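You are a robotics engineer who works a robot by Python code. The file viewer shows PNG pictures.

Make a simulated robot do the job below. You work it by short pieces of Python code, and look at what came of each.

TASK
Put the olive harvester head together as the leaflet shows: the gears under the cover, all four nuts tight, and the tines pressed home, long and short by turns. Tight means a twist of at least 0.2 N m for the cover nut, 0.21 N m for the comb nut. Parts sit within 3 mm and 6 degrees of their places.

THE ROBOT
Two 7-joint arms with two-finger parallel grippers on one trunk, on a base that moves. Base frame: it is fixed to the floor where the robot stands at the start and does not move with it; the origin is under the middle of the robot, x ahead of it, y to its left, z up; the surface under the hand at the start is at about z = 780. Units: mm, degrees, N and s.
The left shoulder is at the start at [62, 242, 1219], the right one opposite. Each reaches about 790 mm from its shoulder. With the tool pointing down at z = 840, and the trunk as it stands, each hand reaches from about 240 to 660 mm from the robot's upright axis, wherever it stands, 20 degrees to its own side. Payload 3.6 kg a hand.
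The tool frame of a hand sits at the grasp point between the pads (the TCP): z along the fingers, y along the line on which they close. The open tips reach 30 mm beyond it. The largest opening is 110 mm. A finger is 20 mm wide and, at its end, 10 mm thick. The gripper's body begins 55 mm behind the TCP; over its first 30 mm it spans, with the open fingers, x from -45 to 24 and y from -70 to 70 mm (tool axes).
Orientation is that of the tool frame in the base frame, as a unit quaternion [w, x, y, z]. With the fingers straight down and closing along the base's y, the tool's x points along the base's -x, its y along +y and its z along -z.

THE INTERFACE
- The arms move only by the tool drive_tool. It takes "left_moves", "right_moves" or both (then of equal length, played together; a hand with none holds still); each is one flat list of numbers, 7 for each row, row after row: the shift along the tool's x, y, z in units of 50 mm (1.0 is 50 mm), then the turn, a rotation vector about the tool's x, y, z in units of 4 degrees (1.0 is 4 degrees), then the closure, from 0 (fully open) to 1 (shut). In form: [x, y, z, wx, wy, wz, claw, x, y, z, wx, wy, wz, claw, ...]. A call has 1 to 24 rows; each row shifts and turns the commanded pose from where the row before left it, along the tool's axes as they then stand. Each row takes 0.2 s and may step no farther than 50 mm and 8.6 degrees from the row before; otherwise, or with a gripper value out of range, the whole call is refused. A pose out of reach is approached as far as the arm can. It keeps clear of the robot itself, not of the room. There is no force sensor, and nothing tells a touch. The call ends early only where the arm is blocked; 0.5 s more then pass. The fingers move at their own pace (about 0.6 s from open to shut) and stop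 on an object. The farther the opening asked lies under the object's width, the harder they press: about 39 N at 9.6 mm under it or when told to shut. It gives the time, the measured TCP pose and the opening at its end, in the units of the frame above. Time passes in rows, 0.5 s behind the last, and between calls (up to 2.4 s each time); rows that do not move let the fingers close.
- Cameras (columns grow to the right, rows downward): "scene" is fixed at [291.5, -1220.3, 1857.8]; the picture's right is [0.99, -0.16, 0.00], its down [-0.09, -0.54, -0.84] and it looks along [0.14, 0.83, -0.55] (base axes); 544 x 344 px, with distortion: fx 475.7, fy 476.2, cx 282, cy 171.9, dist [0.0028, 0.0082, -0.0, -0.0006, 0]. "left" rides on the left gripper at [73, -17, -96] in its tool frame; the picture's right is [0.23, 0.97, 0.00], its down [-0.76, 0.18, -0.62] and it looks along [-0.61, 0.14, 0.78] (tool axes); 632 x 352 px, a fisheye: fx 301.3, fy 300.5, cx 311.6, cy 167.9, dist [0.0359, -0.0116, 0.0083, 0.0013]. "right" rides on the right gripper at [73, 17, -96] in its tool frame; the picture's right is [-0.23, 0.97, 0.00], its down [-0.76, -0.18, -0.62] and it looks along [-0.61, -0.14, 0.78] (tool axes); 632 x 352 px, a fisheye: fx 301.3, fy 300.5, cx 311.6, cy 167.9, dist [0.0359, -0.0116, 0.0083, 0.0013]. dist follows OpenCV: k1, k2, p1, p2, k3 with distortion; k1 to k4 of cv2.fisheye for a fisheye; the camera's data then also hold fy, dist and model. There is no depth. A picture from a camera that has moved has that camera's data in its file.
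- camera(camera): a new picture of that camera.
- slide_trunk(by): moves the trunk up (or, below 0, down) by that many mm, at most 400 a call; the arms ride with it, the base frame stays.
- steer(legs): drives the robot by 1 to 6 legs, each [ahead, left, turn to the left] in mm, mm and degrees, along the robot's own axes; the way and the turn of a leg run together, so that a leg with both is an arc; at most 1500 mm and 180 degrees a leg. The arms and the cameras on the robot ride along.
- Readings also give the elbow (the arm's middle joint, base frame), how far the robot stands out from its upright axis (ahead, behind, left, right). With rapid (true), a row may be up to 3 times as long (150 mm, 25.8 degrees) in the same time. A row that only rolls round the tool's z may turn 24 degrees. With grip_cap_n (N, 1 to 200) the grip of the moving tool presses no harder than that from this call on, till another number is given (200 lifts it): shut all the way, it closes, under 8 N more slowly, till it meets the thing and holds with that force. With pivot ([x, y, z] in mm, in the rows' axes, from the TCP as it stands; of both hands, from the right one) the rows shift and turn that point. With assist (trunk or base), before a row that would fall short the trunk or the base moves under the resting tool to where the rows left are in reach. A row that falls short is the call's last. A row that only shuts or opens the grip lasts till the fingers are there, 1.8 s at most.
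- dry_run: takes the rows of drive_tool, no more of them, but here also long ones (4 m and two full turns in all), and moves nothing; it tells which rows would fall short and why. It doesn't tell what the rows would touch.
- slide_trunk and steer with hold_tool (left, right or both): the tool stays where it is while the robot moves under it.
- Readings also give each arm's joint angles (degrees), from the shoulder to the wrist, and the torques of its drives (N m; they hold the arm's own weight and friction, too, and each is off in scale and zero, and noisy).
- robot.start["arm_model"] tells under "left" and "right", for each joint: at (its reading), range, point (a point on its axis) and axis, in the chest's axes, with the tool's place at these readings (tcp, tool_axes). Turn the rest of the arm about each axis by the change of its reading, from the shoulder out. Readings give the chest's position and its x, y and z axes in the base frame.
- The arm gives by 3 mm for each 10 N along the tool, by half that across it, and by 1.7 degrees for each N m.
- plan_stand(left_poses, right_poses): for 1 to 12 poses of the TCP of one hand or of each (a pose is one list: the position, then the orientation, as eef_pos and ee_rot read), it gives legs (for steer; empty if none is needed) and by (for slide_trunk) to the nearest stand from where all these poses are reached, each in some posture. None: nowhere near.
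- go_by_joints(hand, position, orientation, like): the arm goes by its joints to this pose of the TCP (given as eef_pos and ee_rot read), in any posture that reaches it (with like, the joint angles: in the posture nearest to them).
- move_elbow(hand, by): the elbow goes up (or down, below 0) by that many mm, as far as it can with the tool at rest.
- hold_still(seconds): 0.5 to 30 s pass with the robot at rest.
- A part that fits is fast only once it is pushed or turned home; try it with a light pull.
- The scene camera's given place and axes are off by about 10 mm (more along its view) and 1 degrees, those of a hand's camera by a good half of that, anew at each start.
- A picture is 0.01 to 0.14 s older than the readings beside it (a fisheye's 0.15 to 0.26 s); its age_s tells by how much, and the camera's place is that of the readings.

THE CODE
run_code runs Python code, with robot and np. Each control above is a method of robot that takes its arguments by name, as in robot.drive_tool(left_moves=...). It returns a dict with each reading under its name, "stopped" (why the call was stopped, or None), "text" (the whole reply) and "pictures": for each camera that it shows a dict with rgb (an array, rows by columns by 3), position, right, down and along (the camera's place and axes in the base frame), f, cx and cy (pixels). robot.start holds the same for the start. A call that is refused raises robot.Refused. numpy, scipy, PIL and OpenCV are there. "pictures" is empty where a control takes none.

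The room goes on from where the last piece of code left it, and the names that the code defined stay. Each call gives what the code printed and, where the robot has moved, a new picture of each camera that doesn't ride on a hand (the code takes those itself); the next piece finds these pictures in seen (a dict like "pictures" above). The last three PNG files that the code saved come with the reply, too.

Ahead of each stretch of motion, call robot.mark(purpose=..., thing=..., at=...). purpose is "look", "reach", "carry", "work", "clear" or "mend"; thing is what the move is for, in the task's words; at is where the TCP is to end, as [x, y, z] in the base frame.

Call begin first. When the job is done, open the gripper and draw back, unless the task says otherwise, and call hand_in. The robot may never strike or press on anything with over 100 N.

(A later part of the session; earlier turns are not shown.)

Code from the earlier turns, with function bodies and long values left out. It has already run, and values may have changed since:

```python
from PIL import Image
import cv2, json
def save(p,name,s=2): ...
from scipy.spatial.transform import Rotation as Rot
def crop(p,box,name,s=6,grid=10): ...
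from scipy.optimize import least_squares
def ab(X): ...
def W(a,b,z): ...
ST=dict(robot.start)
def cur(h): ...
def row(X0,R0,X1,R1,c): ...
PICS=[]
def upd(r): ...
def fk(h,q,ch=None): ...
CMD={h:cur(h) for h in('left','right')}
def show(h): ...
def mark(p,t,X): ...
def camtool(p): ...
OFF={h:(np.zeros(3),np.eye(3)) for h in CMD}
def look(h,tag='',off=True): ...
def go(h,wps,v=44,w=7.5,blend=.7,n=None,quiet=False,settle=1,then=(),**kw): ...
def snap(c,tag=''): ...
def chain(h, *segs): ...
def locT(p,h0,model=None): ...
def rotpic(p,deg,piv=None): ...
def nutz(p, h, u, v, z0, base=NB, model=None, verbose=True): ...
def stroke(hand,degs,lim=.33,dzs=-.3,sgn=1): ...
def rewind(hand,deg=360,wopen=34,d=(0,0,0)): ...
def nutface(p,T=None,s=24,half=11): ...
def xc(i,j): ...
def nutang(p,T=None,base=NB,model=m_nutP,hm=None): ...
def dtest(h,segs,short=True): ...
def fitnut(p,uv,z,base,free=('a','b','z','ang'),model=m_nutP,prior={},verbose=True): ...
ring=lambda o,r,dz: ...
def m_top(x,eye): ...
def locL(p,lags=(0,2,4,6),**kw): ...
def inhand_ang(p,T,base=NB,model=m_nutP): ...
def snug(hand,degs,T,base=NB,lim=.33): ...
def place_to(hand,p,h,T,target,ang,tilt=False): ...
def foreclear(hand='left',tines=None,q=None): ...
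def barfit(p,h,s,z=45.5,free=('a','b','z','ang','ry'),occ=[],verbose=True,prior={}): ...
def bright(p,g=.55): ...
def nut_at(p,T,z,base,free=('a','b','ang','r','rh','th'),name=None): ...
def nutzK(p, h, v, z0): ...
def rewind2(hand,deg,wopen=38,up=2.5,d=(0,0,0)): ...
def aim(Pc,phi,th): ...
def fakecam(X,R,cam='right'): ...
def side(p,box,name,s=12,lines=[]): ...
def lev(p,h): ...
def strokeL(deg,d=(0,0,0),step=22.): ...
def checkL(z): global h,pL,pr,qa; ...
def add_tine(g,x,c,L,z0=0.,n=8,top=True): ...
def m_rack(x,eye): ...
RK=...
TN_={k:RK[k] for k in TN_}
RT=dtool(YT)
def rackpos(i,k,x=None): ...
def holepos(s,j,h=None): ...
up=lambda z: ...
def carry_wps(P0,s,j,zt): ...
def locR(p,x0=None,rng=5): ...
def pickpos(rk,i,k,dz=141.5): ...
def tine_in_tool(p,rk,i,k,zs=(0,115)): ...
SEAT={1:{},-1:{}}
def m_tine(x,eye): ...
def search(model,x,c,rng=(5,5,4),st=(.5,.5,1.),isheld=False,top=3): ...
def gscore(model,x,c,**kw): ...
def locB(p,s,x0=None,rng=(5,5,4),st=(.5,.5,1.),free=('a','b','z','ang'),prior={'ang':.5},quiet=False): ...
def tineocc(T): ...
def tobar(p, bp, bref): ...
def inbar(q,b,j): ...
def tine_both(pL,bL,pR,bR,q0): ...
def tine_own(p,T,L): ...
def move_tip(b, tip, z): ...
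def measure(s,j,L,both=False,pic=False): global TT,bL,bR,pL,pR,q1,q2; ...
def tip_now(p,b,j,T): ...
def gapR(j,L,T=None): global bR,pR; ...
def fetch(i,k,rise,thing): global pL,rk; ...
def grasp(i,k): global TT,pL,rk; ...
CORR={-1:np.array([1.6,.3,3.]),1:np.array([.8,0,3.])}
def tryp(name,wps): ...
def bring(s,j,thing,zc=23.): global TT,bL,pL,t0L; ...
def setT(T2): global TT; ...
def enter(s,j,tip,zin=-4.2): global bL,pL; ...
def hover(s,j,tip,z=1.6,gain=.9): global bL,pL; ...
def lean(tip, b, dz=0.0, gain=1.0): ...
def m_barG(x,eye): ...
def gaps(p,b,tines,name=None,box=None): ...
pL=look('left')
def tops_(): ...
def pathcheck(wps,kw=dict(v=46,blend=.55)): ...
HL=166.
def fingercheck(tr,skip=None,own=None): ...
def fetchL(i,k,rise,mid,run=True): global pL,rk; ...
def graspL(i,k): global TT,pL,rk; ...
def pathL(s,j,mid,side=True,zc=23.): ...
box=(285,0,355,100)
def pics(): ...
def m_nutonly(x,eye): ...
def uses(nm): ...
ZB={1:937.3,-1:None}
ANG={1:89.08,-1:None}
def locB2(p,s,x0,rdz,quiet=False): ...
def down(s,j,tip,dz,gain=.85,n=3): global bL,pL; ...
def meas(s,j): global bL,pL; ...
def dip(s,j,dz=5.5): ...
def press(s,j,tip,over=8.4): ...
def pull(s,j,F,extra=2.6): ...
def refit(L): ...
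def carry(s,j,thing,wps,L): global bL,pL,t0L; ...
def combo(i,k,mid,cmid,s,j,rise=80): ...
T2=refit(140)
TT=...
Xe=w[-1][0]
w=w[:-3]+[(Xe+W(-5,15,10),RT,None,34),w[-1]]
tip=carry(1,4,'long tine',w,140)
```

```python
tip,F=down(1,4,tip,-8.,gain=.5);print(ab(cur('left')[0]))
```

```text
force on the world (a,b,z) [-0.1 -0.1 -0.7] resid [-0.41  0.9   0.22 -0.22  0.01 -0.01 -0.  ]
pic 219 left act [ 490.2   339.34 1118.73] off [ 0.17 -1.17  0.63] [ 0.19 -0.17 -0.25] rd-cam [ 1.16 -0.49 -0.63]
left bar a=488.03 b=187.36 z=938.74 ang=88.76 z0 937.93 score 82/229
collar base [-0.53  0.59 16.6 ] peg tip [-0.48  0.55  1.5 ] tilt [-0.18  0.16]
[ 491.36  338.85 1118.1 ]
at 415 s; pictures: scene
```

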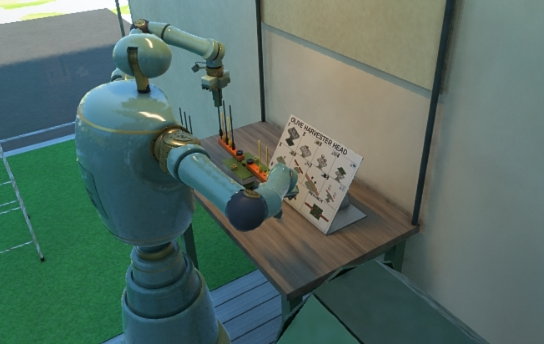

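```python
mark('work','long tine',holepos(1,4)-RT@TT[0])
tip,F=down(1,4,np.array([-.2,.9,0]),-6.,gain=1.,n=3);print(ab(cur('left')[0]))
if tip[2]<-2.3 and abs(F[2])<4.:
    tip,F=press(1,4,tip,over=9.6)
crop(pL,box,'a.png',s=9,grid=0)
```

```text
force on the world (a,b,z) [-0.3  0.9 -2.2] resid [ 0.24 -0.15 -0.15  0.1  -0.    0.    0.1 ]
pic 220 left act [ 490.87  339.12 1110.56] off [ 0.37 -1.48 -1.54] [-0.06 -0.02 -0.3 ] rd-cam [ 0.48  1.16 -0.16]
left bar a=487.46 b=185.92 z=936.02 ang=88.78 z0 937.46 score 84/229
collar base [ 0.06 -0.64 11.14] peg tip [ 0.05 -0.68 -3.96] tilt [0.04 0.15]
[ 491.35  340.28 1110.4 ]
force on the world (a,b,z) [  0.9  -0.1 -20.9] resid [ 0.56 -0.   -0.37  0.24 -0.01  0.01  0.02]
pic 221 left act [ 491.95  338.36 1097.82] off [ 1.45 -2.24  6.46] [ 0.16 -0.31 -0.29] rd-cam [-0.55  2.01  0.08]
left bar a=489.28 b=186.65 z=936.98 ang=88.86 z0 937.22 score 79/225
read [ 491.39  340.37 1097.9 ]
collar base [-0.79 -0.97 -2.55] peg tip [ -0.74  -1.08 -17.65] tilt [-0.19  0.44]
at 417 s; pictures: scene, a.png
```

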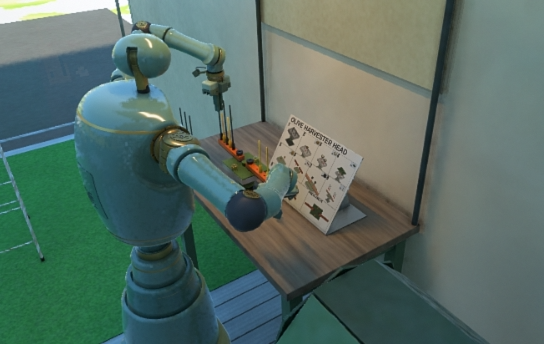

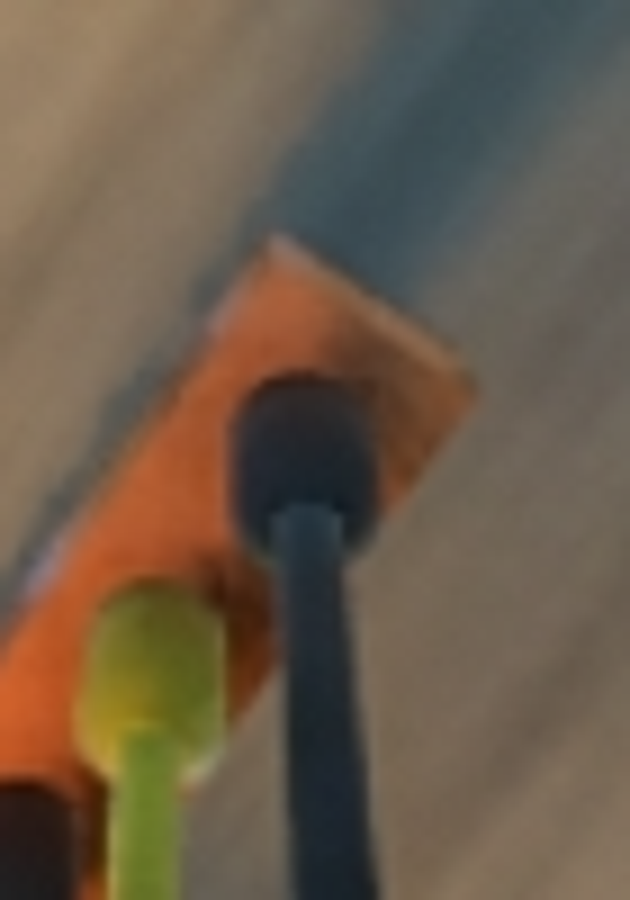

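```python
tip,F=pull(1,4,F,extra=3.2)
SEAT[1][4]=TN_['Ll']
def combo2(i,k,mid,cmid,s,j,rise=84):
    X,R=CMD['left'];P=pickpos(RK,i,k,HL+7);Xe=holepos(s,j)+up(HL+26);xe=ab(Xe)
    w1=[(X+up(rise),RT)]+[(W(*m),RT) for m in mid]+[(P+up(96),RT),(P,RT,None,36)]
    t1=chain('left',('m',w1,dict(v=46,blend=.6)))
    w2=[(P+up(20),RT)]+[(W(*m),RT) for m in cmid]+[(W(450,xe[1]+12,xe[2]+15),RT),(Xe,RT),(Xe-up(34),RT)]
    X0,R0=CMD['left'];rows=[]
    for t in t1+w2: rows+=row(X0,R0,t[0],t[1],1.);X0,R0=t[:2]
    if len(rows)>24*7: return 'long'
    tx=robot.dry_run(left_moves=[float(v) for v in rows])['text']
    return 'ok' if 'every row' in tx else 'n1=%d '%len(t1)+tx[28:110]
for k in(2,3,4):
    b_=422.7+50*k
    for am,bm,zm in((385,500,1085),(370,500,1085),(355,490,1085),(370,540,1080),(385,560,1075)):
        mid=[(440,400,1172),(am,bm,zm)]
        print(k,am,bm,[combo2(1,k,mid,cm,-1,4)[:60] for cm in([(420,b_-15,1030),(405,430,1070),(425,330,1140),(445,200,1155)],[(430,b_-10,1100),(440,380,1160),(447,200,1160)])])
```

```text
force on the world (a,b,z) [-0.2  1.   7.2] resid [-0.32 -0.34  0.39  0.12 -0.   -0.    0.02]
pic 222 left act [ 492.03  339.74 1101.89] off [ 1.53 -0.86 -2.08] [-0.2   0.01 -0.24] rd-cam [-0.14 -0.69 -1.19]
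left bar a=488.54 b=185.78 z=938.52 ang=88.80 z0 938.49 score 76/225
read [ 491.89  339.04 1100.7 ]
collar base [ 0.43 -0.7  -0.04] peg tip [  0.38  -0.73 -15.14] tilt [0.18 0.13]
2 385 500 ['n1=12 row 18, 19, 20 (row 18: joint 2 at its end (1 is at th', 'n1=12 row 17, 18, 19 (row 17: joint 2 at its end (1 is at th']
2 370 500 ['ok', 'ok']
2 355 490 ['ok', 'ok']
2 370 540 ['ok', 'ok']
2 385 560 ['ok', 'ok']
3 385 500 ['n1=13 row 19, 20, 21 (row 19: joint 2 at its end (1 is at th', 'n1=13 row 17, 18, 19, 20 (row 17: joint 2 at its end (1 is a']
3 370 500 ['ok', 'n1=13 row 17, 18, 19, 20 (row 17: joint 2 at its end (1 is a']
3 355 490 ['ok', 'ok']
3 370 540 ['ok', 'ok']
3 385 560 ['ok', 'n1=13 row 17, 18, 19, 20 (row 17: joint 2 at its end (1 is a']
4 385 500 ['n1=14 row 19, 20, 21, 22 (row 19: joint 2 at its end (1 is a', 'n1=14 row 19, 20, 21 (row 19: joint 2 at its end (1 is at th']
4 370 500 ['ok', 'n1=14 row 19, 20, 21 (row 19: joint 2 at its end (1 is at th']
4 355 490 ['ok', 'ok']
4 370 540 ['ok', 'n1=14 row 19, 20, 21 (row 19: joint 2 at its end (1 is at th']
4 385 560 ['ok', 'n1=14 row 19, 20, 21 (row 19: joint 2 at its end (1 is at th']
at 418 s; pictures: scene
```

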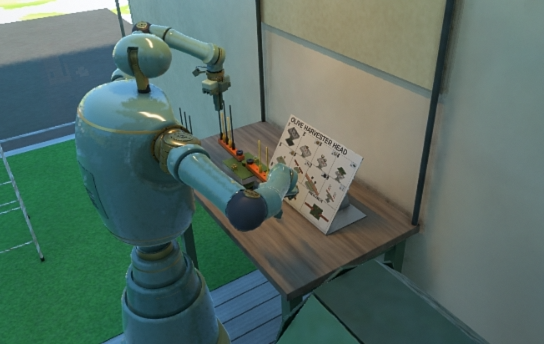

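```python
bx=(270,15,345,120)
ims=[]
for pid in(221,222):
    crop(PICS[pid],bx,'a.png',s=8,grid=10);ims.append(Image.open('a.png').copy())
im=Image.new('RGB',(ims[0].width*2,ims[0].height));im.paste(ims[0],(0,0));im.paste(ims[1],(ims[0].width,0));im.save('a.png')
def shift(p1,p2,bx):
    g=lambda p:cv2.resize(p['rgb'].astype(np.float32),None,fx=6,fy=6,interpolation=cv2.INTER_CUBIC)
    I1,I2=g(p1),g(p2);t=I1[bx[1]*6:bx[3]*6,bx[0]*6:bx[2]*6];S=I2[(bx[1]-4)*6:(bx[3]+4)*6,(bx[0]-4)*6:(bx[2]+4)*6]
    r=cv2.matchTemplate(S,t,cv2.TM_CCOEFF_NORMED);_,mx,_,l=cv2.minMaxLoc(r);return np.round(np.array(l)/6-4,2),round(mx,2)
for nm,b_ in{'held collar':(308,38,330,64),'bar end':(310,22,342,40),'short3':(292,60,312,84),'long2':(276,82,296,102),'nut':(226,150,250,172)}.items(): print(nm,shift(PICS[221],PICS[222],b_))
```

```text
held collar (array([0., 0.]), 1.0)
bar end (array([0., 0.]), 0.99)
short3 (array([0., 0.]), 0.98)
long2 (array([-0.17,  0.  ]), 0.99)
nut (array([ 0.17, -1.33]), 0.99)
at 418 s; pictures: a.png
```

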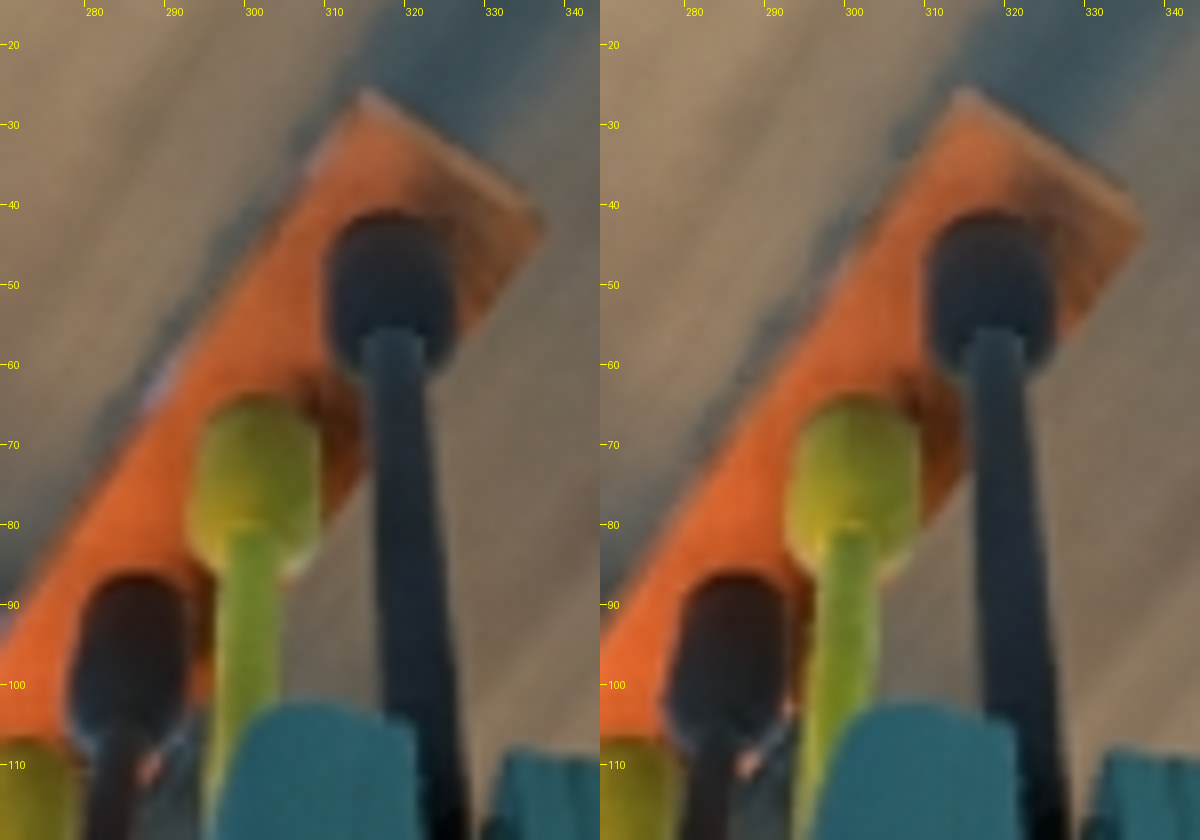

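```python
mid=[(440,400,1172),(366,518,1085)];cm=[(430,512,1100),(440,380,1160),(447,200,1160)]
print(combo2(1,2,mid,cm,-1,4))
fetchL(1,2,84,mid)
save(pL,'a.png',2)
```

```text
ok
clearance fingers, palm (6, 31) ok 15
left t 421.6 ab [438.64 521.45 973.  ] yaw -70.4 err [ 1.88 -0.83 -0.1 ] [ 0.16 -0.17 -0.4 ] w 21.5 
   q [-22.8, 95.1, 16.5, 120.5, 113.8, -91.0, -9.7] tq [6.74, 9.82, 6.39, -0.03, -0.09, -0.18, -0.14] elb [ 189.49  648.73 1233.1 ] chest z 1218.1
   roll room [[160.0, -230.0]]
pic 223 left act [438.18 523.47 974.04] off [1.42 1.19 0.94] [ 0.16 -0.02 -0.23] rd-cam [ 0.46 -2.01 -1.04]
rack a=384.24 b=422.65 z=795.71 ang=-0.15 rx=0.10 ry=-0.33 inl 74 94
collar base in tool [ -1.8    0.7  177.82] rod at the pads [-1.37 -0.04 21.84]
at 422 s; pictures: scene, a.png
```

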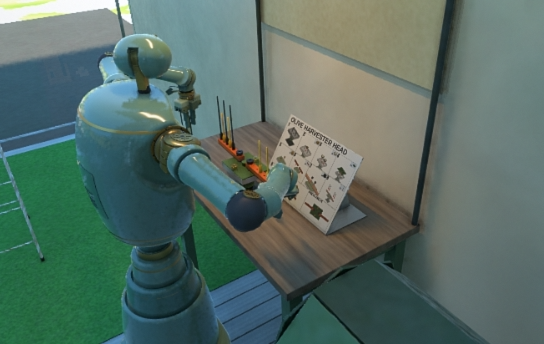

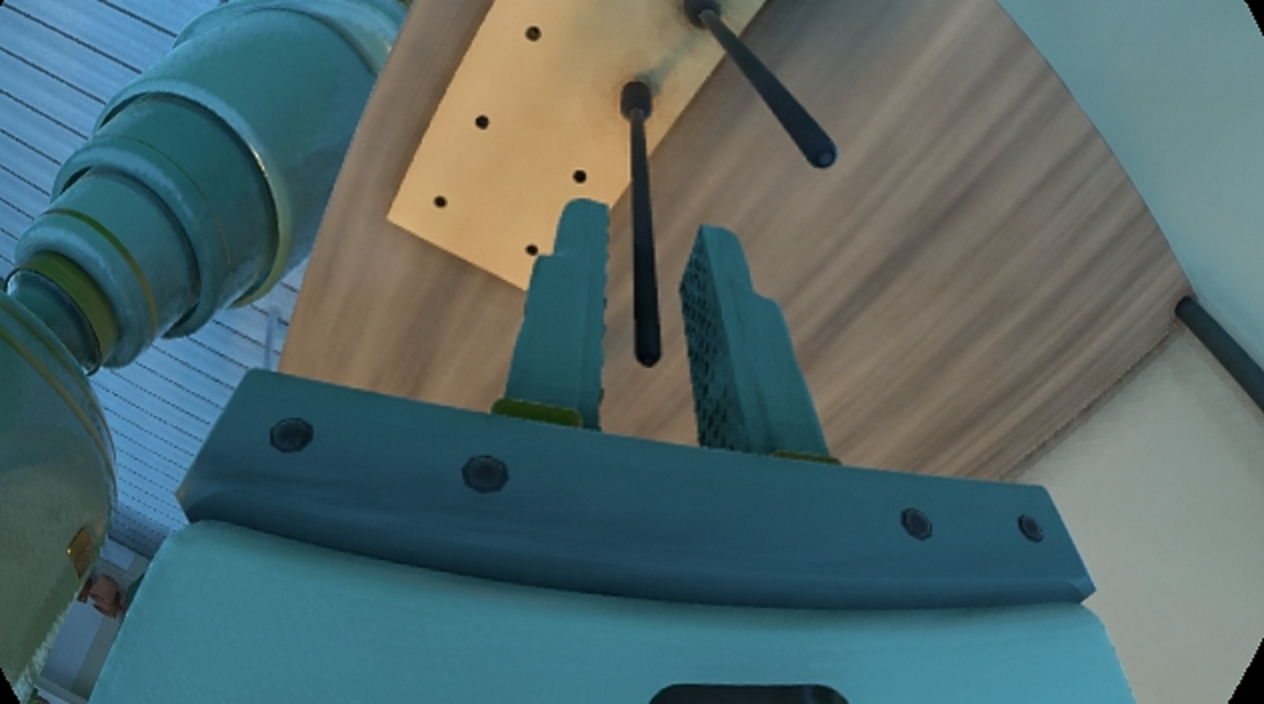

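```python
_mrack=m_rack if '_mrack' not in globals() else _mrack
def m_rack(x,eye):
    g=_mrack(x,eye)
    for i in(0,1):
        for k in range(5):
            if (i,k) not in x['have']: g.ring([i*x['da'],k*x['db'],0],3.,10)
    return g
rk=locR(PICS[223])
robot.hold_still if False else None
pL=look('left');rk=locR(pL);tine_in_tool(pL,rk,1,2,(0,HL-10))
def tcarry(i,k,cmid,s,j):
    P=pickpos(RK,i,k,HL);Xe=holepos(s,j)+up(HL+26);xe=ab(Xe)
    w2=[(P,RT),(P+up(24),RT)]+[(W(*m),RT) for m in cmid]+[(W(450,xe[1]+12,xe[2]+15),RT),(Xe,RT),(Xe-up(34),RT)]
    return dtest('left',[('m',w2,dict(v=46,blend=.55))])
for cm in([(430,512,1100),(440,380,1160),(447,200,1160)],[(420,508,1030),(405,430,1070),(425,330,1140),(445,200,1155)],[(400,522,1010),(380,500,1030),(400,400,1080),(425,330,1140),(445,200,1155)]): print(tcarry(1,2,cm,-1,4))
```

```text
rack a=384.17 b=422.66 z=795.67 ang=-0.19 rx=0.09 ry=-0.33 inl 118 140
pic 224 left act [438.18 523.47 974.04] off [1.42 1.19 0.94] [ 0.16 -0.02 -0.23] rd-cam [ 0.46 -2.01 -1.04]
rack a=384.15 b=422.61 z=795.55 ang=-0.21 rx=0.07 ry=-0.32 inl 118 140
collar base in tool [ -1.9    0.68 178.05] rod at the pads [-1.39 -0.   22.07]
at [ 447.  172. 1158.] yaw -70: row 12, 13, 14, 15, 16, 17, 18 (row 12: joint 2 at its end (1 is at the shoulder); short by 31.0 mm and 0.0 degrees; anoth
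at [ 445.  171. 1153.] yaw -70: row 11, 12, 13, 14, 15, 16, 17 (row 11: joint 2 at its end (1 is at the shoulder); short by 31.0 mm and 0.0 degrees; anoth
at [ 445.  182. 1154.] yaw -70: row 11, 12, 13, 14, 15, 16, 17 (row 11: joint 2 at its end (1 is at the shoulder); short by 20.0 mm and 0.0 degrees; anoth
at 422 s; pictures: scene
```

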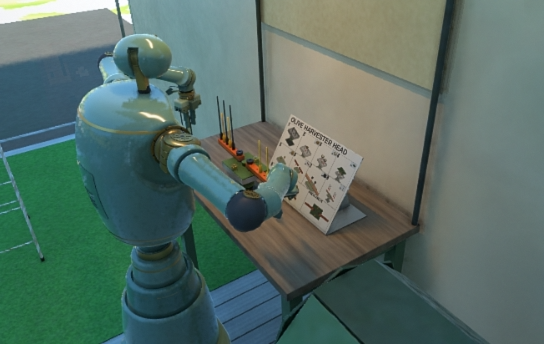

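```python
mark('reach','long tine',pickpos(RK,1,2,HL))
r=upd(robot.move_elbow(hand='left',by=-110));print(r['stopped']);show('left')
pL=look('left');rk=locR(pL);tine_in_tool(pL,rk,1,2,(0,HL-10))
for cm in([(430,512,1100),(440,380,1160),(447,200,1160)],[(420,508,1030),(405,430,1070),(425,330,1140),(445,200,1155)],[(420,480,1005),(405,390,1030),(415,300,1115),(443,210,1155)]): print(tcarry(1,2,cm,-1,4))
```

```text
None
left t 423.2 ab [439.08 521.47 974.  ] yaw -70.3 err [ 2.33 -0.81  0.9 ] [ 0.23 -0.41 -0.3 ] w 21.5 
   q [-26.4, 93.3, 22.1, 120.9, 114.3, -94.1, -8.6] tq [5.84, 10.05, 5.7, -0.04, -0.19, 0.54, -0.23] elb [ 187.84  654.76 1221.4 ] chest z 1214.5
pic 225 left act [438.26 522.18 974.98] off [ 1.5  -0.1   1.88] [ 0.12 -0.3  -0.31] rd-cam [ 0.83 -0.71 -0.98]
rack a=382.71 b=422.18 z=802.15 ang=-0.34 rx=0.03 ry=0.02 inl 120 137
collar base in tool [ -0.37  -1.05 172.8 ] rod at the pads [-0.42 -0.13 16.81]
at [ 447.  172. 1158.] yaw -70: row 12, 13, 14, 15, 16, 17, 18 (row 12: joint 2 at its end (1 is at the shoulder); short by 31.0 mm and 0.0 degrees; anoth
at [ 445.  171. 1153.] yaw -70: row 11, 12, 13, 14, 15, 16, 17 (row 11: joint 2 at its end (1 is at the shoulder); short by 31.0 mm and 0.0 degrees; anoth
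at [ 443.  184. 1153.] yaw -70: row 10, 11, 12, 13, 14, 15, 16 (row 10: joint 2 at its end (1 is at the shoulder); short by 18.0 mm and 0.0 degrees; anoth
at 423 s; pictures: scene
```

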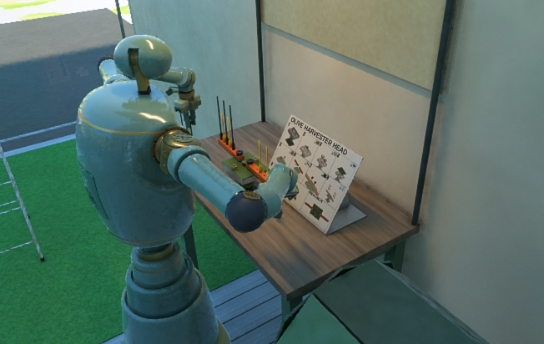

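```python
RG=np.array(robot.start['arm_model']['left']['range'])
def ik(X,R,like,wl=.002):
    like=np.array(like,float)
    def f(q):
        x,r,_,_=fk('left',list(q));return np.r_[x-X,np.degrees(Rot.from_matrix(r@R.T).as_rotvec())*5,wl*(q-like)]
    o=least_squares(f,np.clip(like,RG[:,0]+3,RG[:,1]-3),bounds=(RG[:,0]+2,RG[:,1]-2));return o.x,np.linalg.norm(o.fun[:6])
def jpath(q0,q1):
    out=[]
    for t in np.linspace(0,1,11):
        x,r,pts,_=fk('left',list(q0+t*(q1-q0)));out.append(np.r_[ab(x),ab(x+r[:,2]*182),ab(pts[3])])
    return np.array(out)
qn=np.array(ST['left_joint angles'])
for P1,P2 in(((425,500,1030),(420,410,1140)),((420,480,1040),(410,400,1130)),((430,505,1020),(415,440,1100))):
    qa,e=ik(W(*P1),RT,qn);print('A',qa.round(),round(e,2))
    for like in([125,65,-130,125,125,-85,10],[100,70,-110,125,125,-100,10]):
        qb,e=ik(W(*P2),RT,like);print('  B',qb.round(),round(e,2));print(jpath(qa,qb)[::2].round())
```

```text
A [ -19.   92.   27.  126.  127. -109.    3.] 0.0
  B [ 154.   70. -128.  130.  150. -112.   21.] 0.0
[[ 425.  500. 1030.  425.  500.  848.  179.  653. 1222.]
 [ 423.  476. 1037.  424.  453.  857.  177.  653. 1201.]
 [ 429.  436. 1051.  429.  396.  874.  200.  649. 1190.]
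 [ 433.  401. 1076.  429.  360.  898.  232.  642. 1205.]
 [ 430.  390. 1106.  426.  365.  925.  249.  634. 1251.]
 [ 420.  410. 1140.  420.  410.  958.  230.  627. 1308.]]
  B [ 132.   74. -103.  130.  153. -124.   30.] 0.0
[[ 425.  500. 1030.  425.  500.  848.  179.  653. 1222.]
 [ 421.  484. 1041.  421.  467.  860.  176.  654. 1205.]
 [ 424.  455. 1056.  423.  424.  877.  191.  651. 1193.]
 [ 427.  425. 1079.  425.  392.  900.  218.  646. 1198.]
 [ 427.  408. 1107.  424.  385.  927.  241.  639. 1226.]
 [ 420.  410. 1140.  420.  410.  958.  244.  632. 1272.]]
A [ -17.   95.   25.  129.  128. -106.    6.] 0.0
  B [ 153.   70. -128.  133.  148. -110.   23.] 0.0
[[ 420.  480. 1040.  420.  480.  858.  187.  651. 1240.]
 [ 413.  465. 1045.  415.  443.  865.  175.  654. 1217.]
 [ 416.  429. 1055.  417.  388.  878.  192.  651. 1198.]
 [ 420.  394. 1075.  417.  350.  898.  225.  644. 1207.]
 [ 418.  381. 1100.  414.  354.  920.  246.  636. 1249.]
 [ 410.  400. 1130.  410.  400.  948.  231.  627. 1307.]]
  B [ 130.   74. -103.  133.  152. -121.   32.] 0.0
[[ 420.  480. 1040.  420.  480.  858.  187.  651. 1240.]
 [ 412.  472. 1049.  412.  456.  868.  174.  654. 1221.]
 [ 412.  447. 1060.  412.  416.  880.  185.  652. 1202.]
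 [ 415.  417. 1077.  412.  383.  899.  211.  647. 1201.]
 [ 415.  399. 1101.  412.  375.  921.  237.  640. 1225.]
 [ 410.  400. 1130.  410.  400.  948.  245.  632. 1270.]]
A [ -20.   93.   25.  125.  124. -105.   -0.] 0.0
  B [ 146.   79. -126.  132.  143. -116.   19.] 0.0
[[ 430.  505. 1020.  430.  505.  838.  181.  653. 1224.]
 [ 424.  492. 1028.  424.  480.  847.  175.  654. 1213.]
 [ 424.  468. 1038.  424.  445.  858.  184.  652. 1203.]
 [ 425.  444. 1054.  424.  419.  874.  202.  650. 1208.]
 [ 423.  433. 1076.  422.  417.  894.  215.  646. 1229.]
 [ 415.  440. 1100.  415.  440.  918.  211.  644. 1262.]]
  B [ 122.   81.  -99.  132.  145. -122.   24.] 0.0
[[ 430.  505. 1020.  430.  505.  838.  181.  653. 1224.]
 [ 423.  496. 1031.  423.  487.  849.  175.  654. 1215.]
 [ 420.  478. 1043.  420.  461.  861.  180.  653. 1206.]
 [ 420.  457. 1058.  419.  438.  877.  194.  651. 1204.]
 [ 419.  443. 1077.  418.  430.  896.  210.  648. 1216.]
 [ 415.  440. 1100.  415.  440.  918.  217.  645. 1240.]]
at 423 s; pictures: none, as the robot has not moved
```

```python
def settleTT():
    global TT
    T2=refit(140)
    if np.linalg.norm((T2[0]-TT[0])[:2])<1.: TT=(np.array([(T2[0][0]+TT[0][0])/2,T2[0][1],TT[0][2]]),TT[1])
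graspL(1,2);settleTT()
OFF['left']=(np.zeros(3),np.eye(3));P0=CMD['left'][0]
mark('carry','long tine',holepos(-1,4)-RT@TT[0])
go('left',[(P0+up(24),RT,None,16),(W(428,503,1028),RT)],blend=.5,settle=0)
P2=W(418,420,1135);qb,e=ik(P2,RT,[125,76,-100,130,150,-122,28]);print(qb.round(),e)
qq=Rot.from_matrix(RT).as_quat();qq=[float(qq[3]),*map(float,qq[:3])]
r=upd(robot.go_by_joints(hand='left',position=[float(v) for v in P2],orientation=qq,like=[float(v) for v in qb]));print(r['stopped'])
CMD['left']=(P2,RT);show('left')
pL=look('left');refit(140);save(pL,'a.png',2)
```

```text
left t 424.6 ab [438.17 522.11 964.9 ] yaw -69.7 err [ 1.91  0.35 -1.39] [-0.19 -0.13  0.02] w 4.4 
   q [-26.9, 93.1, 21.7, 120.8, 114.0, -93.2, -8.6] tq [6.64, 8.82, 6.39, 0.18, -0.03, -0.22, -0.13] elb [ 185.83  653.25 1218.9 ] chest z 1212.7
   roll room [[160.0, -230.0]]
pic 226 left act [437.5  522.2  967.61] off [1.24 0.45 1.32] [-0.06 -0.16 -0.09] rd-cam [ 0.66 -0.09 -2.71]
rack a=382.24 b=422.44 z=801.60 ang=-0.34 rx=0.01 ry=0.11 inl 113 136
collar base in tool [  0.19   0.85 166.09] rod at the pads [-0.3   0.58 10.09]
refit [  0.23   0.41 165.68] rc 6.83 TT [  0.19   0.85 165.69]
left t 425.8 ab [ 428.76  504.85 1025.8 ] yaw -70.3 err [ 0.76  1.85 -2.2 ] [ 0.24 -0.09 -0.3 ] w 4.4 
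   q [-19.0, 92.3, 24.3, 125.5, 124.0, -106.0, 0.3] tq [5.98, 10.1, 6.5, -0.82, 0.04, -0.11, -0.22] elb [ 178.87  655.11 1227.8 ] chest z 1219.6
   roll room [[170.0, -220.0]]
[ 127.   76. -100.  130.  152. -125.   29.] 7.962114487760161e-06
Traceback (most recent call last):
  File "code264", line 11, in <module>
    r=upd(robot.go_by_joints(hand='left',position=[float(v) for v in P2],orientation=qq,like=[float(v) for v in qb]));print(r['stopped'])
          ~~~~~~~~~~~~~~~~~~^^^^^^^^^^^^^^^^^^^^^^^^^^^^^^^^^^^^^^^^^^^^^^^^^^^^^^^^^^^^^^^^^^^^^^^^^^^^^^^^^^^^^^^^
Refused: it found no way there; nothing moved
at 426 s; pictures: scene
```

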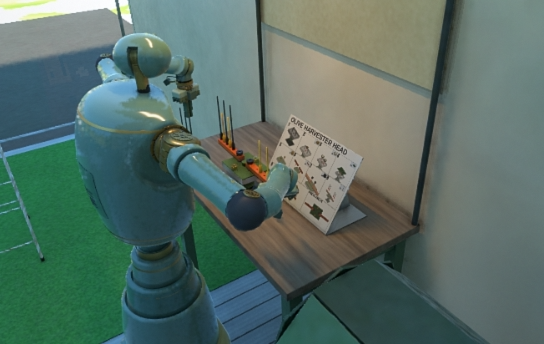

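```python
qn=np.array(ST['left_joint angles']);done=False
for P,like in(((418,420,1100),[135,76,-115,130,135,-105,20]),((425,420,1060),[125,76,-112,130,125,-100,15]),((430,430,1040),[120,76,-110,128,120,-95,10]),((420,420,1135),[150,70,-128,130,148,-110,21]),((430,450,1040),[100,76,-90,128,120,-100,10])):
    P2=W(*P);qb,e=ik(P2,RT,like);J=jpath(qn,qb)
    dmin=min(np.hypot(J[:,3]-490,J[:,4]-345).min(),np.hypot(J[:,3]-437,J[:,4]-573).min());print(P,qb.round(),'tip low %.0f nearest %.0f'%(J[:,5].min(),dmin))
    if e>.5 or dmin<50 or J[:,5].min()<825: continue
    try: r=upd(robot.go_by_joints(hand='left',position=[float(v) for v in P2],orientation=qq,like=[float(v) for v in qb]));done=True;break
    except robot.Refused as ex: print('  ',ex)
if done:
    print(r['stopped']);CMD['left']=(P2,RT);show('left');pL=look('left');refit(140);save(pL,'a.png',2)
```

```text
(418, 420, 1100) [ 137.   76. -118.  133.  141. -113.   22.] tip low 844 nearest 69
   it found no way there; nothing moved
(425, 420, 1060) [ 126.   77. -115.  133.  131. -107.   19.] tip low 842 nearest 69
   it found no way there; nothing moved
(430, 430, 1040) [ 121.   78. -114.  131.  127. -105.   16.] tip low 836 nearest 69
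   it found no way there; nothing moved
(420, 420, 1135) [ 152.   73. -128.  130.  148. -113.   20.] tip low 844 nearest 67
   it found no way there; nothing moved
(430, 450, 1040) [ 101.   82.  -92.  130.  128. -111.   15.] tip low 841 nearest 69
   it found no way there; nothing moved
at 426 s; pictures: scene
```

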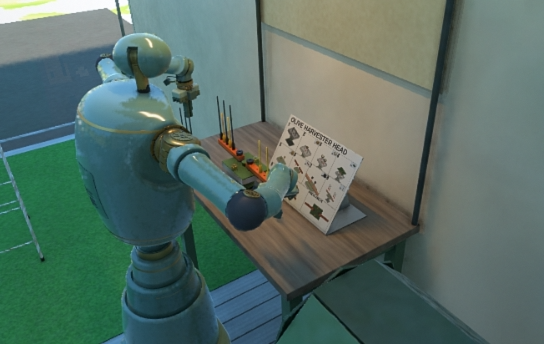

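```python
def tc(cmid,s=-1,j=4):
    Xe=holepos(s,j)+up(HL+26);xe=ab(Xe)
    w2=[(W(*m),RT) for m in cmid]+[(W(450,xe[1]+12,xe[2]+15),RT),(Xe,RT),(Xe-up(34),RT)]
    return dtest('left',[('m',w2,dict(v=46,blend=.55))])
for z1 in(1005,1030,1060):
    print('z',z1)
    for b1 in(540,510,480,450):
        print('  b',b1,[ 'ok' if tc([(a1,b1,z1),(400,390,z1+35),(420,300,1125),(445,200,1155)])=='ok' else '--' for a1 in(410,395,380,365,350)])
```

```text
z 1005
  b 540 ['--', '--', '--', '--', '--']
  b 510 ['--', '--', '--', '--', '--']
  b 480 ['--', '--', '--', '--', '--']
  b 450 ['--', '--', '--', '--', '--']
z 1030
  b 540 ['--', '--', '--', '--', '--']
  b 510 ['--', '--', '--', '--', '--']
  b 480 ['--', '--', '--', '--', '--']
  b 450 ['--', '--', '--', '--', '--']
z 1060
  b 540 ['--', '--', '--', '--', '--']
  b 510 ['--', '--', '--', '--', '--']
  b 480 ['--', '--', '--', '--', '--']
  b 450 ['--', '--', '--', '--', '--']
at 426 s; pictures: scene
```

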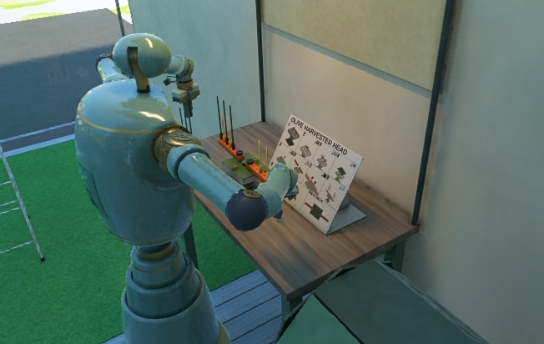

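```python
def tfull(cmid,s=-1,j=4,raw=False):
    Xe=holepos(s,j)+up(HL+26);xe=ab(Xe)
    w2=[(W(*m),RT) for m in cmid]+[(W(450,xe[1]+12,xe[2]+15),RT),(Xe,RT)]
    X0,R0=CMD['left'];rows=[]
    for t in w2: rows+=row(X0,R0,t[0],t[1],1.);X0,R0=t[:2]
    return robot.dry_run(left_moves=[float(v) for v in rows])['text']
print(tfull([(365,510,1005),(400,390,1040),(420,300,1125),(445,200,1155)]))
print(tfull([(370,600,1005),(380,500,1005),(400,390,1040),(420,300,1125),(445,200,1155)]))
print(tfull([(330,520,1085),(437,523,1060),(440,380,1160),(445,200,1155)]))
print(robot.plan_stand(left_poses=[[*map(float,holepos(-1,4)+up(190)),*qq]])['text'][:600])
```

```text
left hand would fall short: row 5, 6 (row 5: joint 2 at its end (1 is at the shoulder); short by 236.0 mm and 1.0 degrees; another posture of the arm reaches the last pose; with assist the robot looks for a place from which the rows are in reach)
left hand would fall short: row 6, 7 (row 6: joint 2 at its end (1 is at the shoulder); short by 235.0 mm and 0.0 degrees; another posture of the arm reaches the last pose; with assist the robot looks for a place from which the rows are in reach)
left hand would fall short: row 4, 5, 6 (row 4: joint 2 at its end (1 is at the shoulder); short by 5.0 mm and 0.0 degrees; another posture of the arm reaches the last pose; with assist the robot looks for a place from which the rows are in reach)
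legs: [[0.0, -75.0, 0.0]]
by: 0.0
at 426 s; pictures: scene
```

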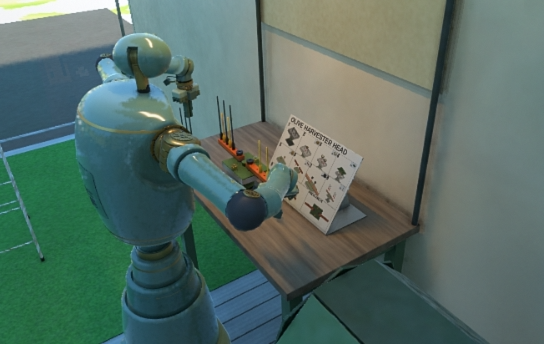

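```python
r=upd(robot.move_elbow(hand='left',by=-140));print(r['stopped']);show('left')
print([ (k,r[k]) for k in r if k not in robot.start])
print(tc([(420,470,1028),(405,390,1050),(420,300,1125),(445,200,1155)]))
```

```text
None
left t 426.6 ab [ 430.47  504.73 1026.8 ] yaw -70.3 err [ 2.47  1.73 -1.2 ] [ 0.16 -0.17 -0.3 ] w 4.4 
   q [-18.6, 92.1, 25.0, 125.5, 125.1, -107.3, 0.9] tq [5.5, 10.17, 6.1, -0.59, -0.12, -0.06, -0.23] elb [ 182.62  655.6  1225.8 ] chest z 1215.4
[('left hand out of reach, approached as far as the arm can', 'row 1')]
at [ 445.  174. 1153.] yaw -70: row 9, 10, 11, 12, 13, 14, 15 (row 9: joint 2 at its end (1 is at the shoulder); short by 27.0 mm and 0.0 degrees; another
at 427 s; pictures: scene
```

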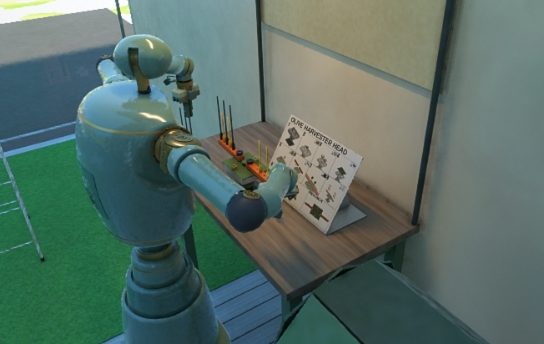

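```python
import time,itertools
def trow(pts,s=-1,j=4):
    Xe=holepos(s,j)+up(HL+26);xe=ab(Xe)
    X0,R0=CMD['left'];rows=[]
    for X1 in [W(*m) for m in pts]+[W(450,xe[1]+12,xe[2]+15),Xe]: rows+=row(X0,R0,X1,RT,1.);X0,R0=X1,RT
    return 'every row' in robot.dry_run(left_moves=[float(v) for v in rows])['text']
t_=time.time();tail=[(440,390,1150),(445,200,1158)]
for z1 in(1010,1080):
  for z2 in(1010,1080):
    print('z1',z1,'z2',z2)
    for b1 in(620,580,540,500):
        print('  b',b1,[''.join('#' if trow([(a1,b1,z1),(a2,min(b1,530),z2)]+tail) else '.' for a2 in(400,437,480)) for a1 in(390,360,330,300)])
print(time.time()-t_)
```

```text
z1 1010 z2 1010
  b 620 ['...', '...', '.##', '.##']
  b 580 ['...', '...', '...', '.##']
  b 540 ['...', '...', '...', '..#']
  b 500 ['...', '...', '...', '...']
z1 1010 z2 1080
  b 620 ['...', '...', '...', '...']
  b 580 ['...', '...', '...', '...']
  b 540 ['...', '...', '...', '...']
  b 500 ['...', '...', '...', '...']
z1 1080 z2 1010
  b 620 ['...', '.#.', '.##', '#.#']
  b 580 ['...', '...', '.#.', '#.#']
  b 540 ['...', '...', '.#.', '.#.']
  b 500 ['...', '...', '...', '...']
z1 1080 z2 1080
  b 620 ['...', '...', '...', '...']
  b 580 ['...', '...', '...', '...']
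  b 540 ['...', '...', '...', '...']
  b 500 ['...', '...', '...', '...']
77.84586715698242
at 427 s; pictures: scene
```

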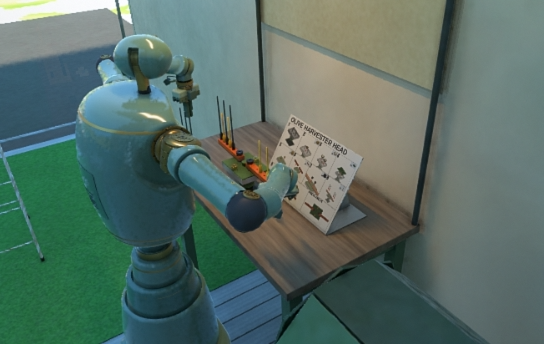

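```python
qn=np.array(ST['left_joint angles'])
P2=W(405,480,1075);qb,e=ik(P2,RT,qn);print(qb.round(),e);print(jpath(qn,qb)[::2].round())
try:
    r=upd(robot.go_by_joints(hand='left',position=[float(v) for v in P2],orientation=qq,like=[float(v) for v in qb]));print('went',r['stopped']);CMD['left']=(P2,RT);show('left')
except robot.Refused as ex: print(ex)
```

```text
[ -12.   91.   30.  132.  139. -120.   14.] 8.241094461194993e-05
[[ 429.  504. 1026.  429.  505.  844.  181.  653. 1223.]
 [ 425.  498. 1036.  425.  498.  854.  180.  653. 1223.]
 [ 420.  493. 1046.  420.  493.  864.  179.  654. 1224.]
 [ 415.  488. 1056.  415.  488.  874.  179.  654. 1224.]
 [ 410.  484. 1066.  410.  483.  884.  178.  654. 1224.]
 [ 405.  480. 1075.  405.  480.  893.  177.  654. 1224.]]
went None
left t 427.6 ab [ 404.95  480.32 1074.2 ] yaw -69.8 err [-0.05  0.32 -0.8 ] [-0.15  0.33  0.22] w 4.4 
   q [-11.0, 90.6, 28.8, 131.5, 139.2, -120.7, 14.5] tq [5.03, 10.55, 5.74, -1.13, 0.07, -0.09, -0.21] elb [ 176.54  655.29 1221.1 ] chest z 1215.4
at 428 s; pictures: scene
```

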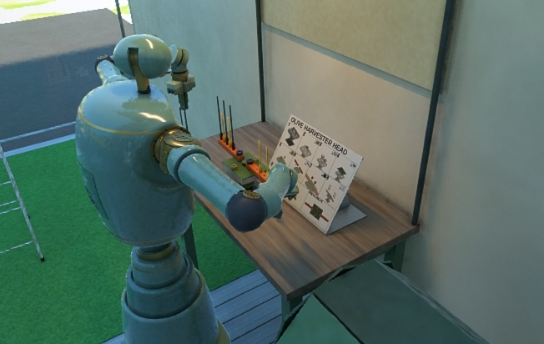

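```python
qn=np.array(ST['left_joint angles']);done=False
for P,like in(((420,410,1110),[115,74,-90,132,145,-122,25]),((420,410,1100),[90,74,-70,132,140,-125,25]),((420,420,1085),[65,76,-45,132,140,-128,20]),((415,440,1080),[40,80,-20,132,140,-128,20]),((410,460,1075),[10,82,10,132,140,-128,18])):
    P2=W(*P);qb,e=ik(P2,RT,like);J=jpath(qn,qb)
    dmin=min(np.hypot(J[:,3]-490,J[:,4]-345).min(),np.hypot(J[:,3]-437,J[:,4]-573).min());print(P,qb.round(),'tip low %.0f nearest %.0f'%(J[:,5].min(),dmin))
    if e>.5 or dmin<50 or J[:,5].min()<825: continue
    try: r=upd(robot.go_by_joints(hand='left',position=[float(v) for v in P2],orientation=qq,like=[float(v) for v in qb]));done=True;break
    except robot.Refused as ex: print('  ',ex)
if done:
    print(r['stopped']);CMD['left']=(P2,RT);show('left');print(tc([(432,310,1140),(445,200,1155)]))
```

```text
(420, 410, 1110) [ 116.   76.  -92.  132.  148. -123.   31.] tip low 891 nearest 89
   it found no way there; nothing moved
(420, 410, 1100) [  96.   75.  -72.  133.  148. -129.   36.] tip low 891 nearest 95
   it found no way there; nothing moved
(420, 420, 1085) [  74.   75.  -51.  133.  148. -135.   38.] tip low 888 nearest 99
   it found no way there; nothing moved
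(415, 440, 1080) [  56.   76.  -32.  133.  150. -140.   38.] tip low 889 nearest 99
None
left t 430.0 ab [ 414.52  440.57 1080.2 ] yaw -69.8 err [-0.48  0.57  0.2 ] [-0.07  0.41  0.22] w 4.4 
   q [55.7, 76.5, -33.0, 132.9, 148.0, -138.6, 36.4] tq [7.24, 5.84, 5.81, -0.48, 0.07, -0.19, -0.14] elb [ 227.71  639.77 1178.1 ] chest z 1220.4
ok
at 430 s; pictures: scene
```

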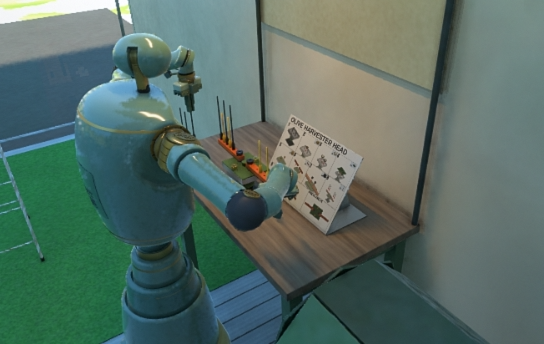

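```python
svS=dict(SEAT[-1]);SEAT[-1]={}
for p in PICS[160:185]:
    if p['cam']=='left' and ab(p['tcp'])[1]<100:
        try:
            b_=locB(p,-1,quiet=True);print(p['id'],ab(p['tcp']).round(1),'z(rd) %.1f ang %.2f a %.1f b %.1f'%(b_['z']+p['tcp'][2]-camtool(p)[0][2],b_['ang'],b_['a'],b_['b']))
        except Exception as ex: print(p['id'],ex)
SEAT[-1]=svS
```

```text
160 [ 486.3  -21.9 1078.3] z(rd) 936.9 ang -91.02 a 489.4 b 107.8
164 [ 489.8   30.5 1101.8] z(rd) 937.6 ang -91.05 a 487.1 b 107.5
166 [ 482.2   29.5 1092.8] z(rd) 936.5 ang -91.14 a 487.8 b 107.1
168 [ 484.7   31.7 1094.8] z(rd) 936.2 ang -91.07 a 489.0 b 108.5
170 [ 485.2   28.9 1094. ] z(rd) 936.6 ang -90.97 a 488.8 b 106.2
172 [ 487.1   30.7 1093.5] z(rd) 936.8 ang -91.11 a 488.9 b 107.2
174 [ 486.9   30.8 1089.4] z(rd) 936.5 ang -91.03 a 488.5 b 107.4
176 [ 487.2   31.  1077.4] z(rd) 936.0 ang -91.05 a 489.3 b 106.3
178 [ 487.3   29.7 1077.2] z(rd) 935.9 ang -91.01 a 488.0 b 106.8
at 430 s; pictures: none, as the robot has not moved
```

```python
ZB[-1]=936.6;ANG[-1]=-91.05;CORR[-1]=np.array([1.6,.3,3.])
w=pathL(-1,4,[(428,335,1140),(442,200,1158),(446,90,1156)])[1:]
tip=carry(-1,4,'long tine',w,140)
pics()
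pR=snap('right');save(pR,'c.png',2)
```

```text
(11, 22, 14, 'ok', 16)
left t 433.3 ab [ 484.44  -45.27 1128.8 ] yaw -69.8 err [-1.38  1.24  0.41] [-0.07  0.25  0.22] w 4.4 
   q [103.3, -14.7, -77.4, 69.2, 138.0, -128.2, 61.5] tq [12.84, 1.27, 6.32, 0.18, -0.09, -0.03, -0.16] elb [ 435.92  236.96 1258.7 ] chest z 1218.7
   roll room [[250.0, -140.0]]
pic 227 left act [ 484.49  -45.96 1129.78] off [-1.33  0.55  1.39] [-0.08  0.16  0.17] rd-cam [-0.05  0.68 -0.98]
left bar a=488.43 b=106.19 z=937.65 ang=-91.01 z0 937.58 score 34/63
refit [ -0.31   0.28 165.67] rc 6.66 TT [  0.21   0.41 165.69]
collar base [-1.89 -1.41 26.45] peg tip [-1.87 -1.45 11.35] tilt [-0.09  0.16]
at 433 s; pictures: scene, a.png, b.png, c.png
```

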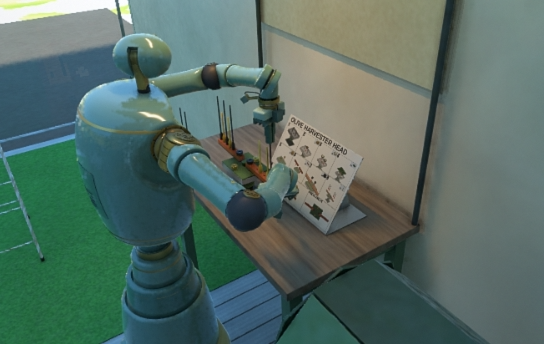

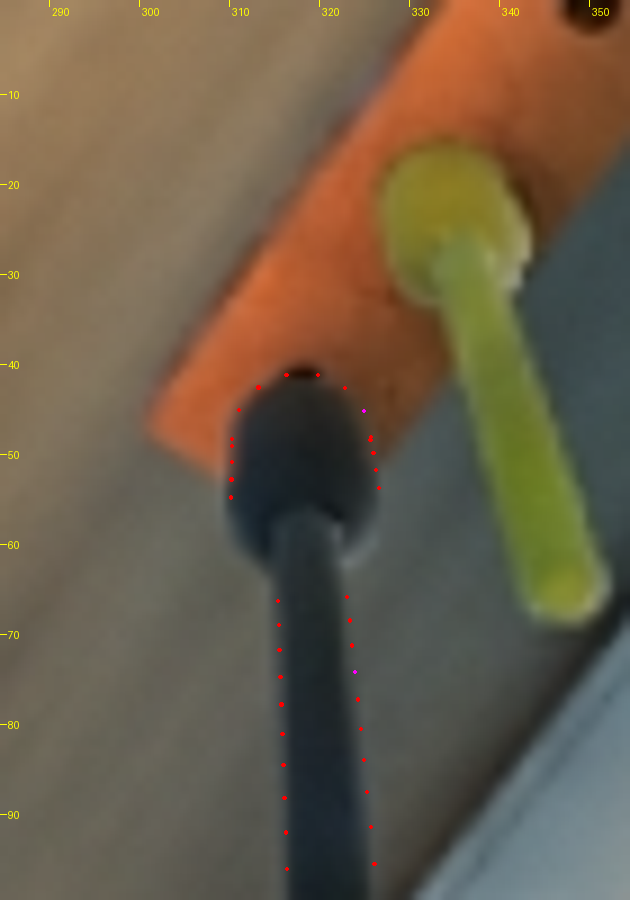

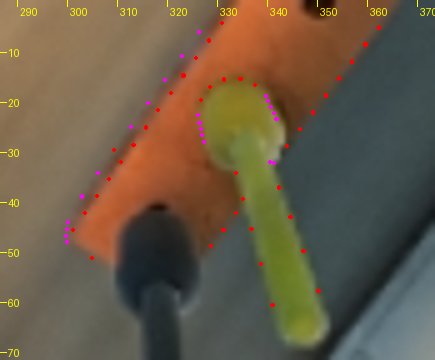

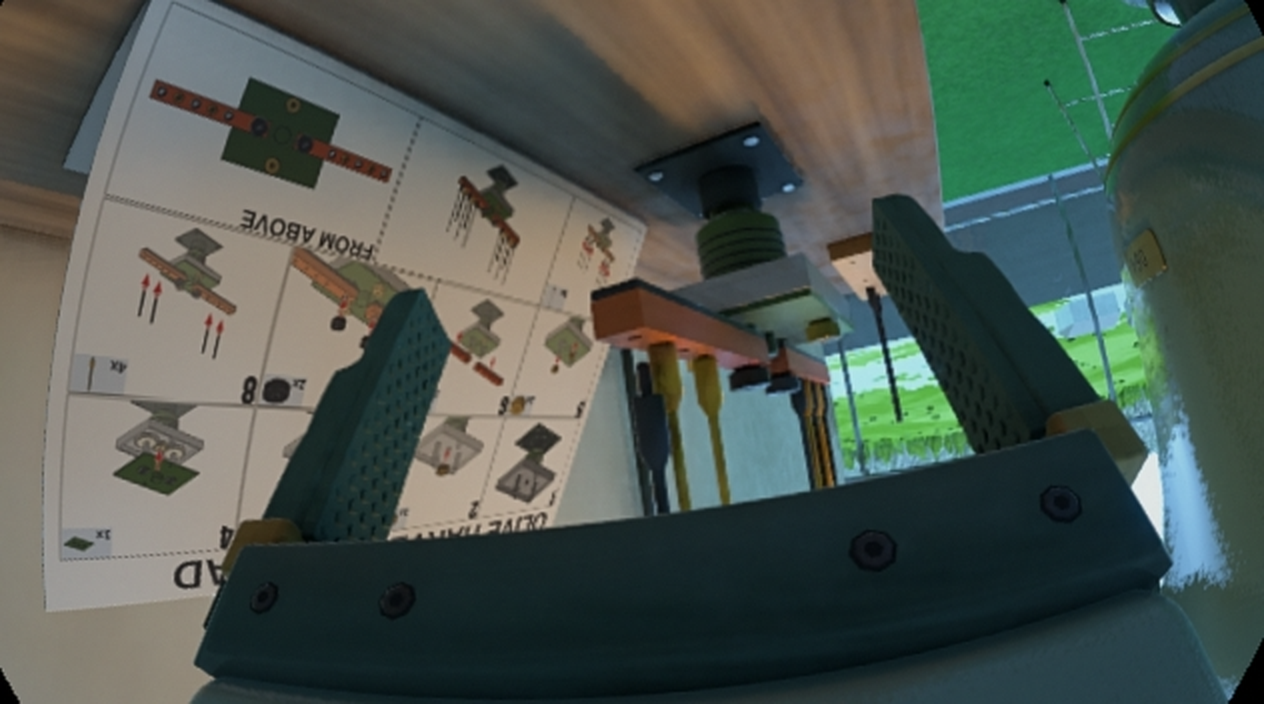

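```python
LT=[tuple(ab(holepos(1,j))[:2])+(1126,) for j in(0,2,4)]
tip,F=down(-1,4,tip-[.3,.3,0],-9.,gain=.85);print(ab(cur('left')[0]));foreclear('left',LT)
pR=snap('right');side(pR,(285,130,375,230),'a.png',10)
```

```text
force on the world (a,b,z) [-0.2  0.5  1.2] resid [ 0.33 -0.56 -0.24  0.01 -0.   -0.    0.02]
pic 229 left act [ 485.54  -46.9  1121.  ] off [-1.02  0.57  1.61] [-0.13  0.02  0.11] rd-cam [ 0.15  0.51 -1.5 ]
left bar a=488.90 b=106.92 z=938.09 ang=-90.98 z0 938.10 score 33/60
collar base [ 0.7   0.21 17.24] peg tip [0.81 0.27 2.14] tilt [-0.41 -0.21]
[ 485.69  -46.39 1119.5 ]
elbow [ 434.74  233.43 1248.63] wrist [ 484.76  -45.14 1309.32] axis to tine tips [134. 145. 172.]
at 434 s; pictures: scene, a.png
```

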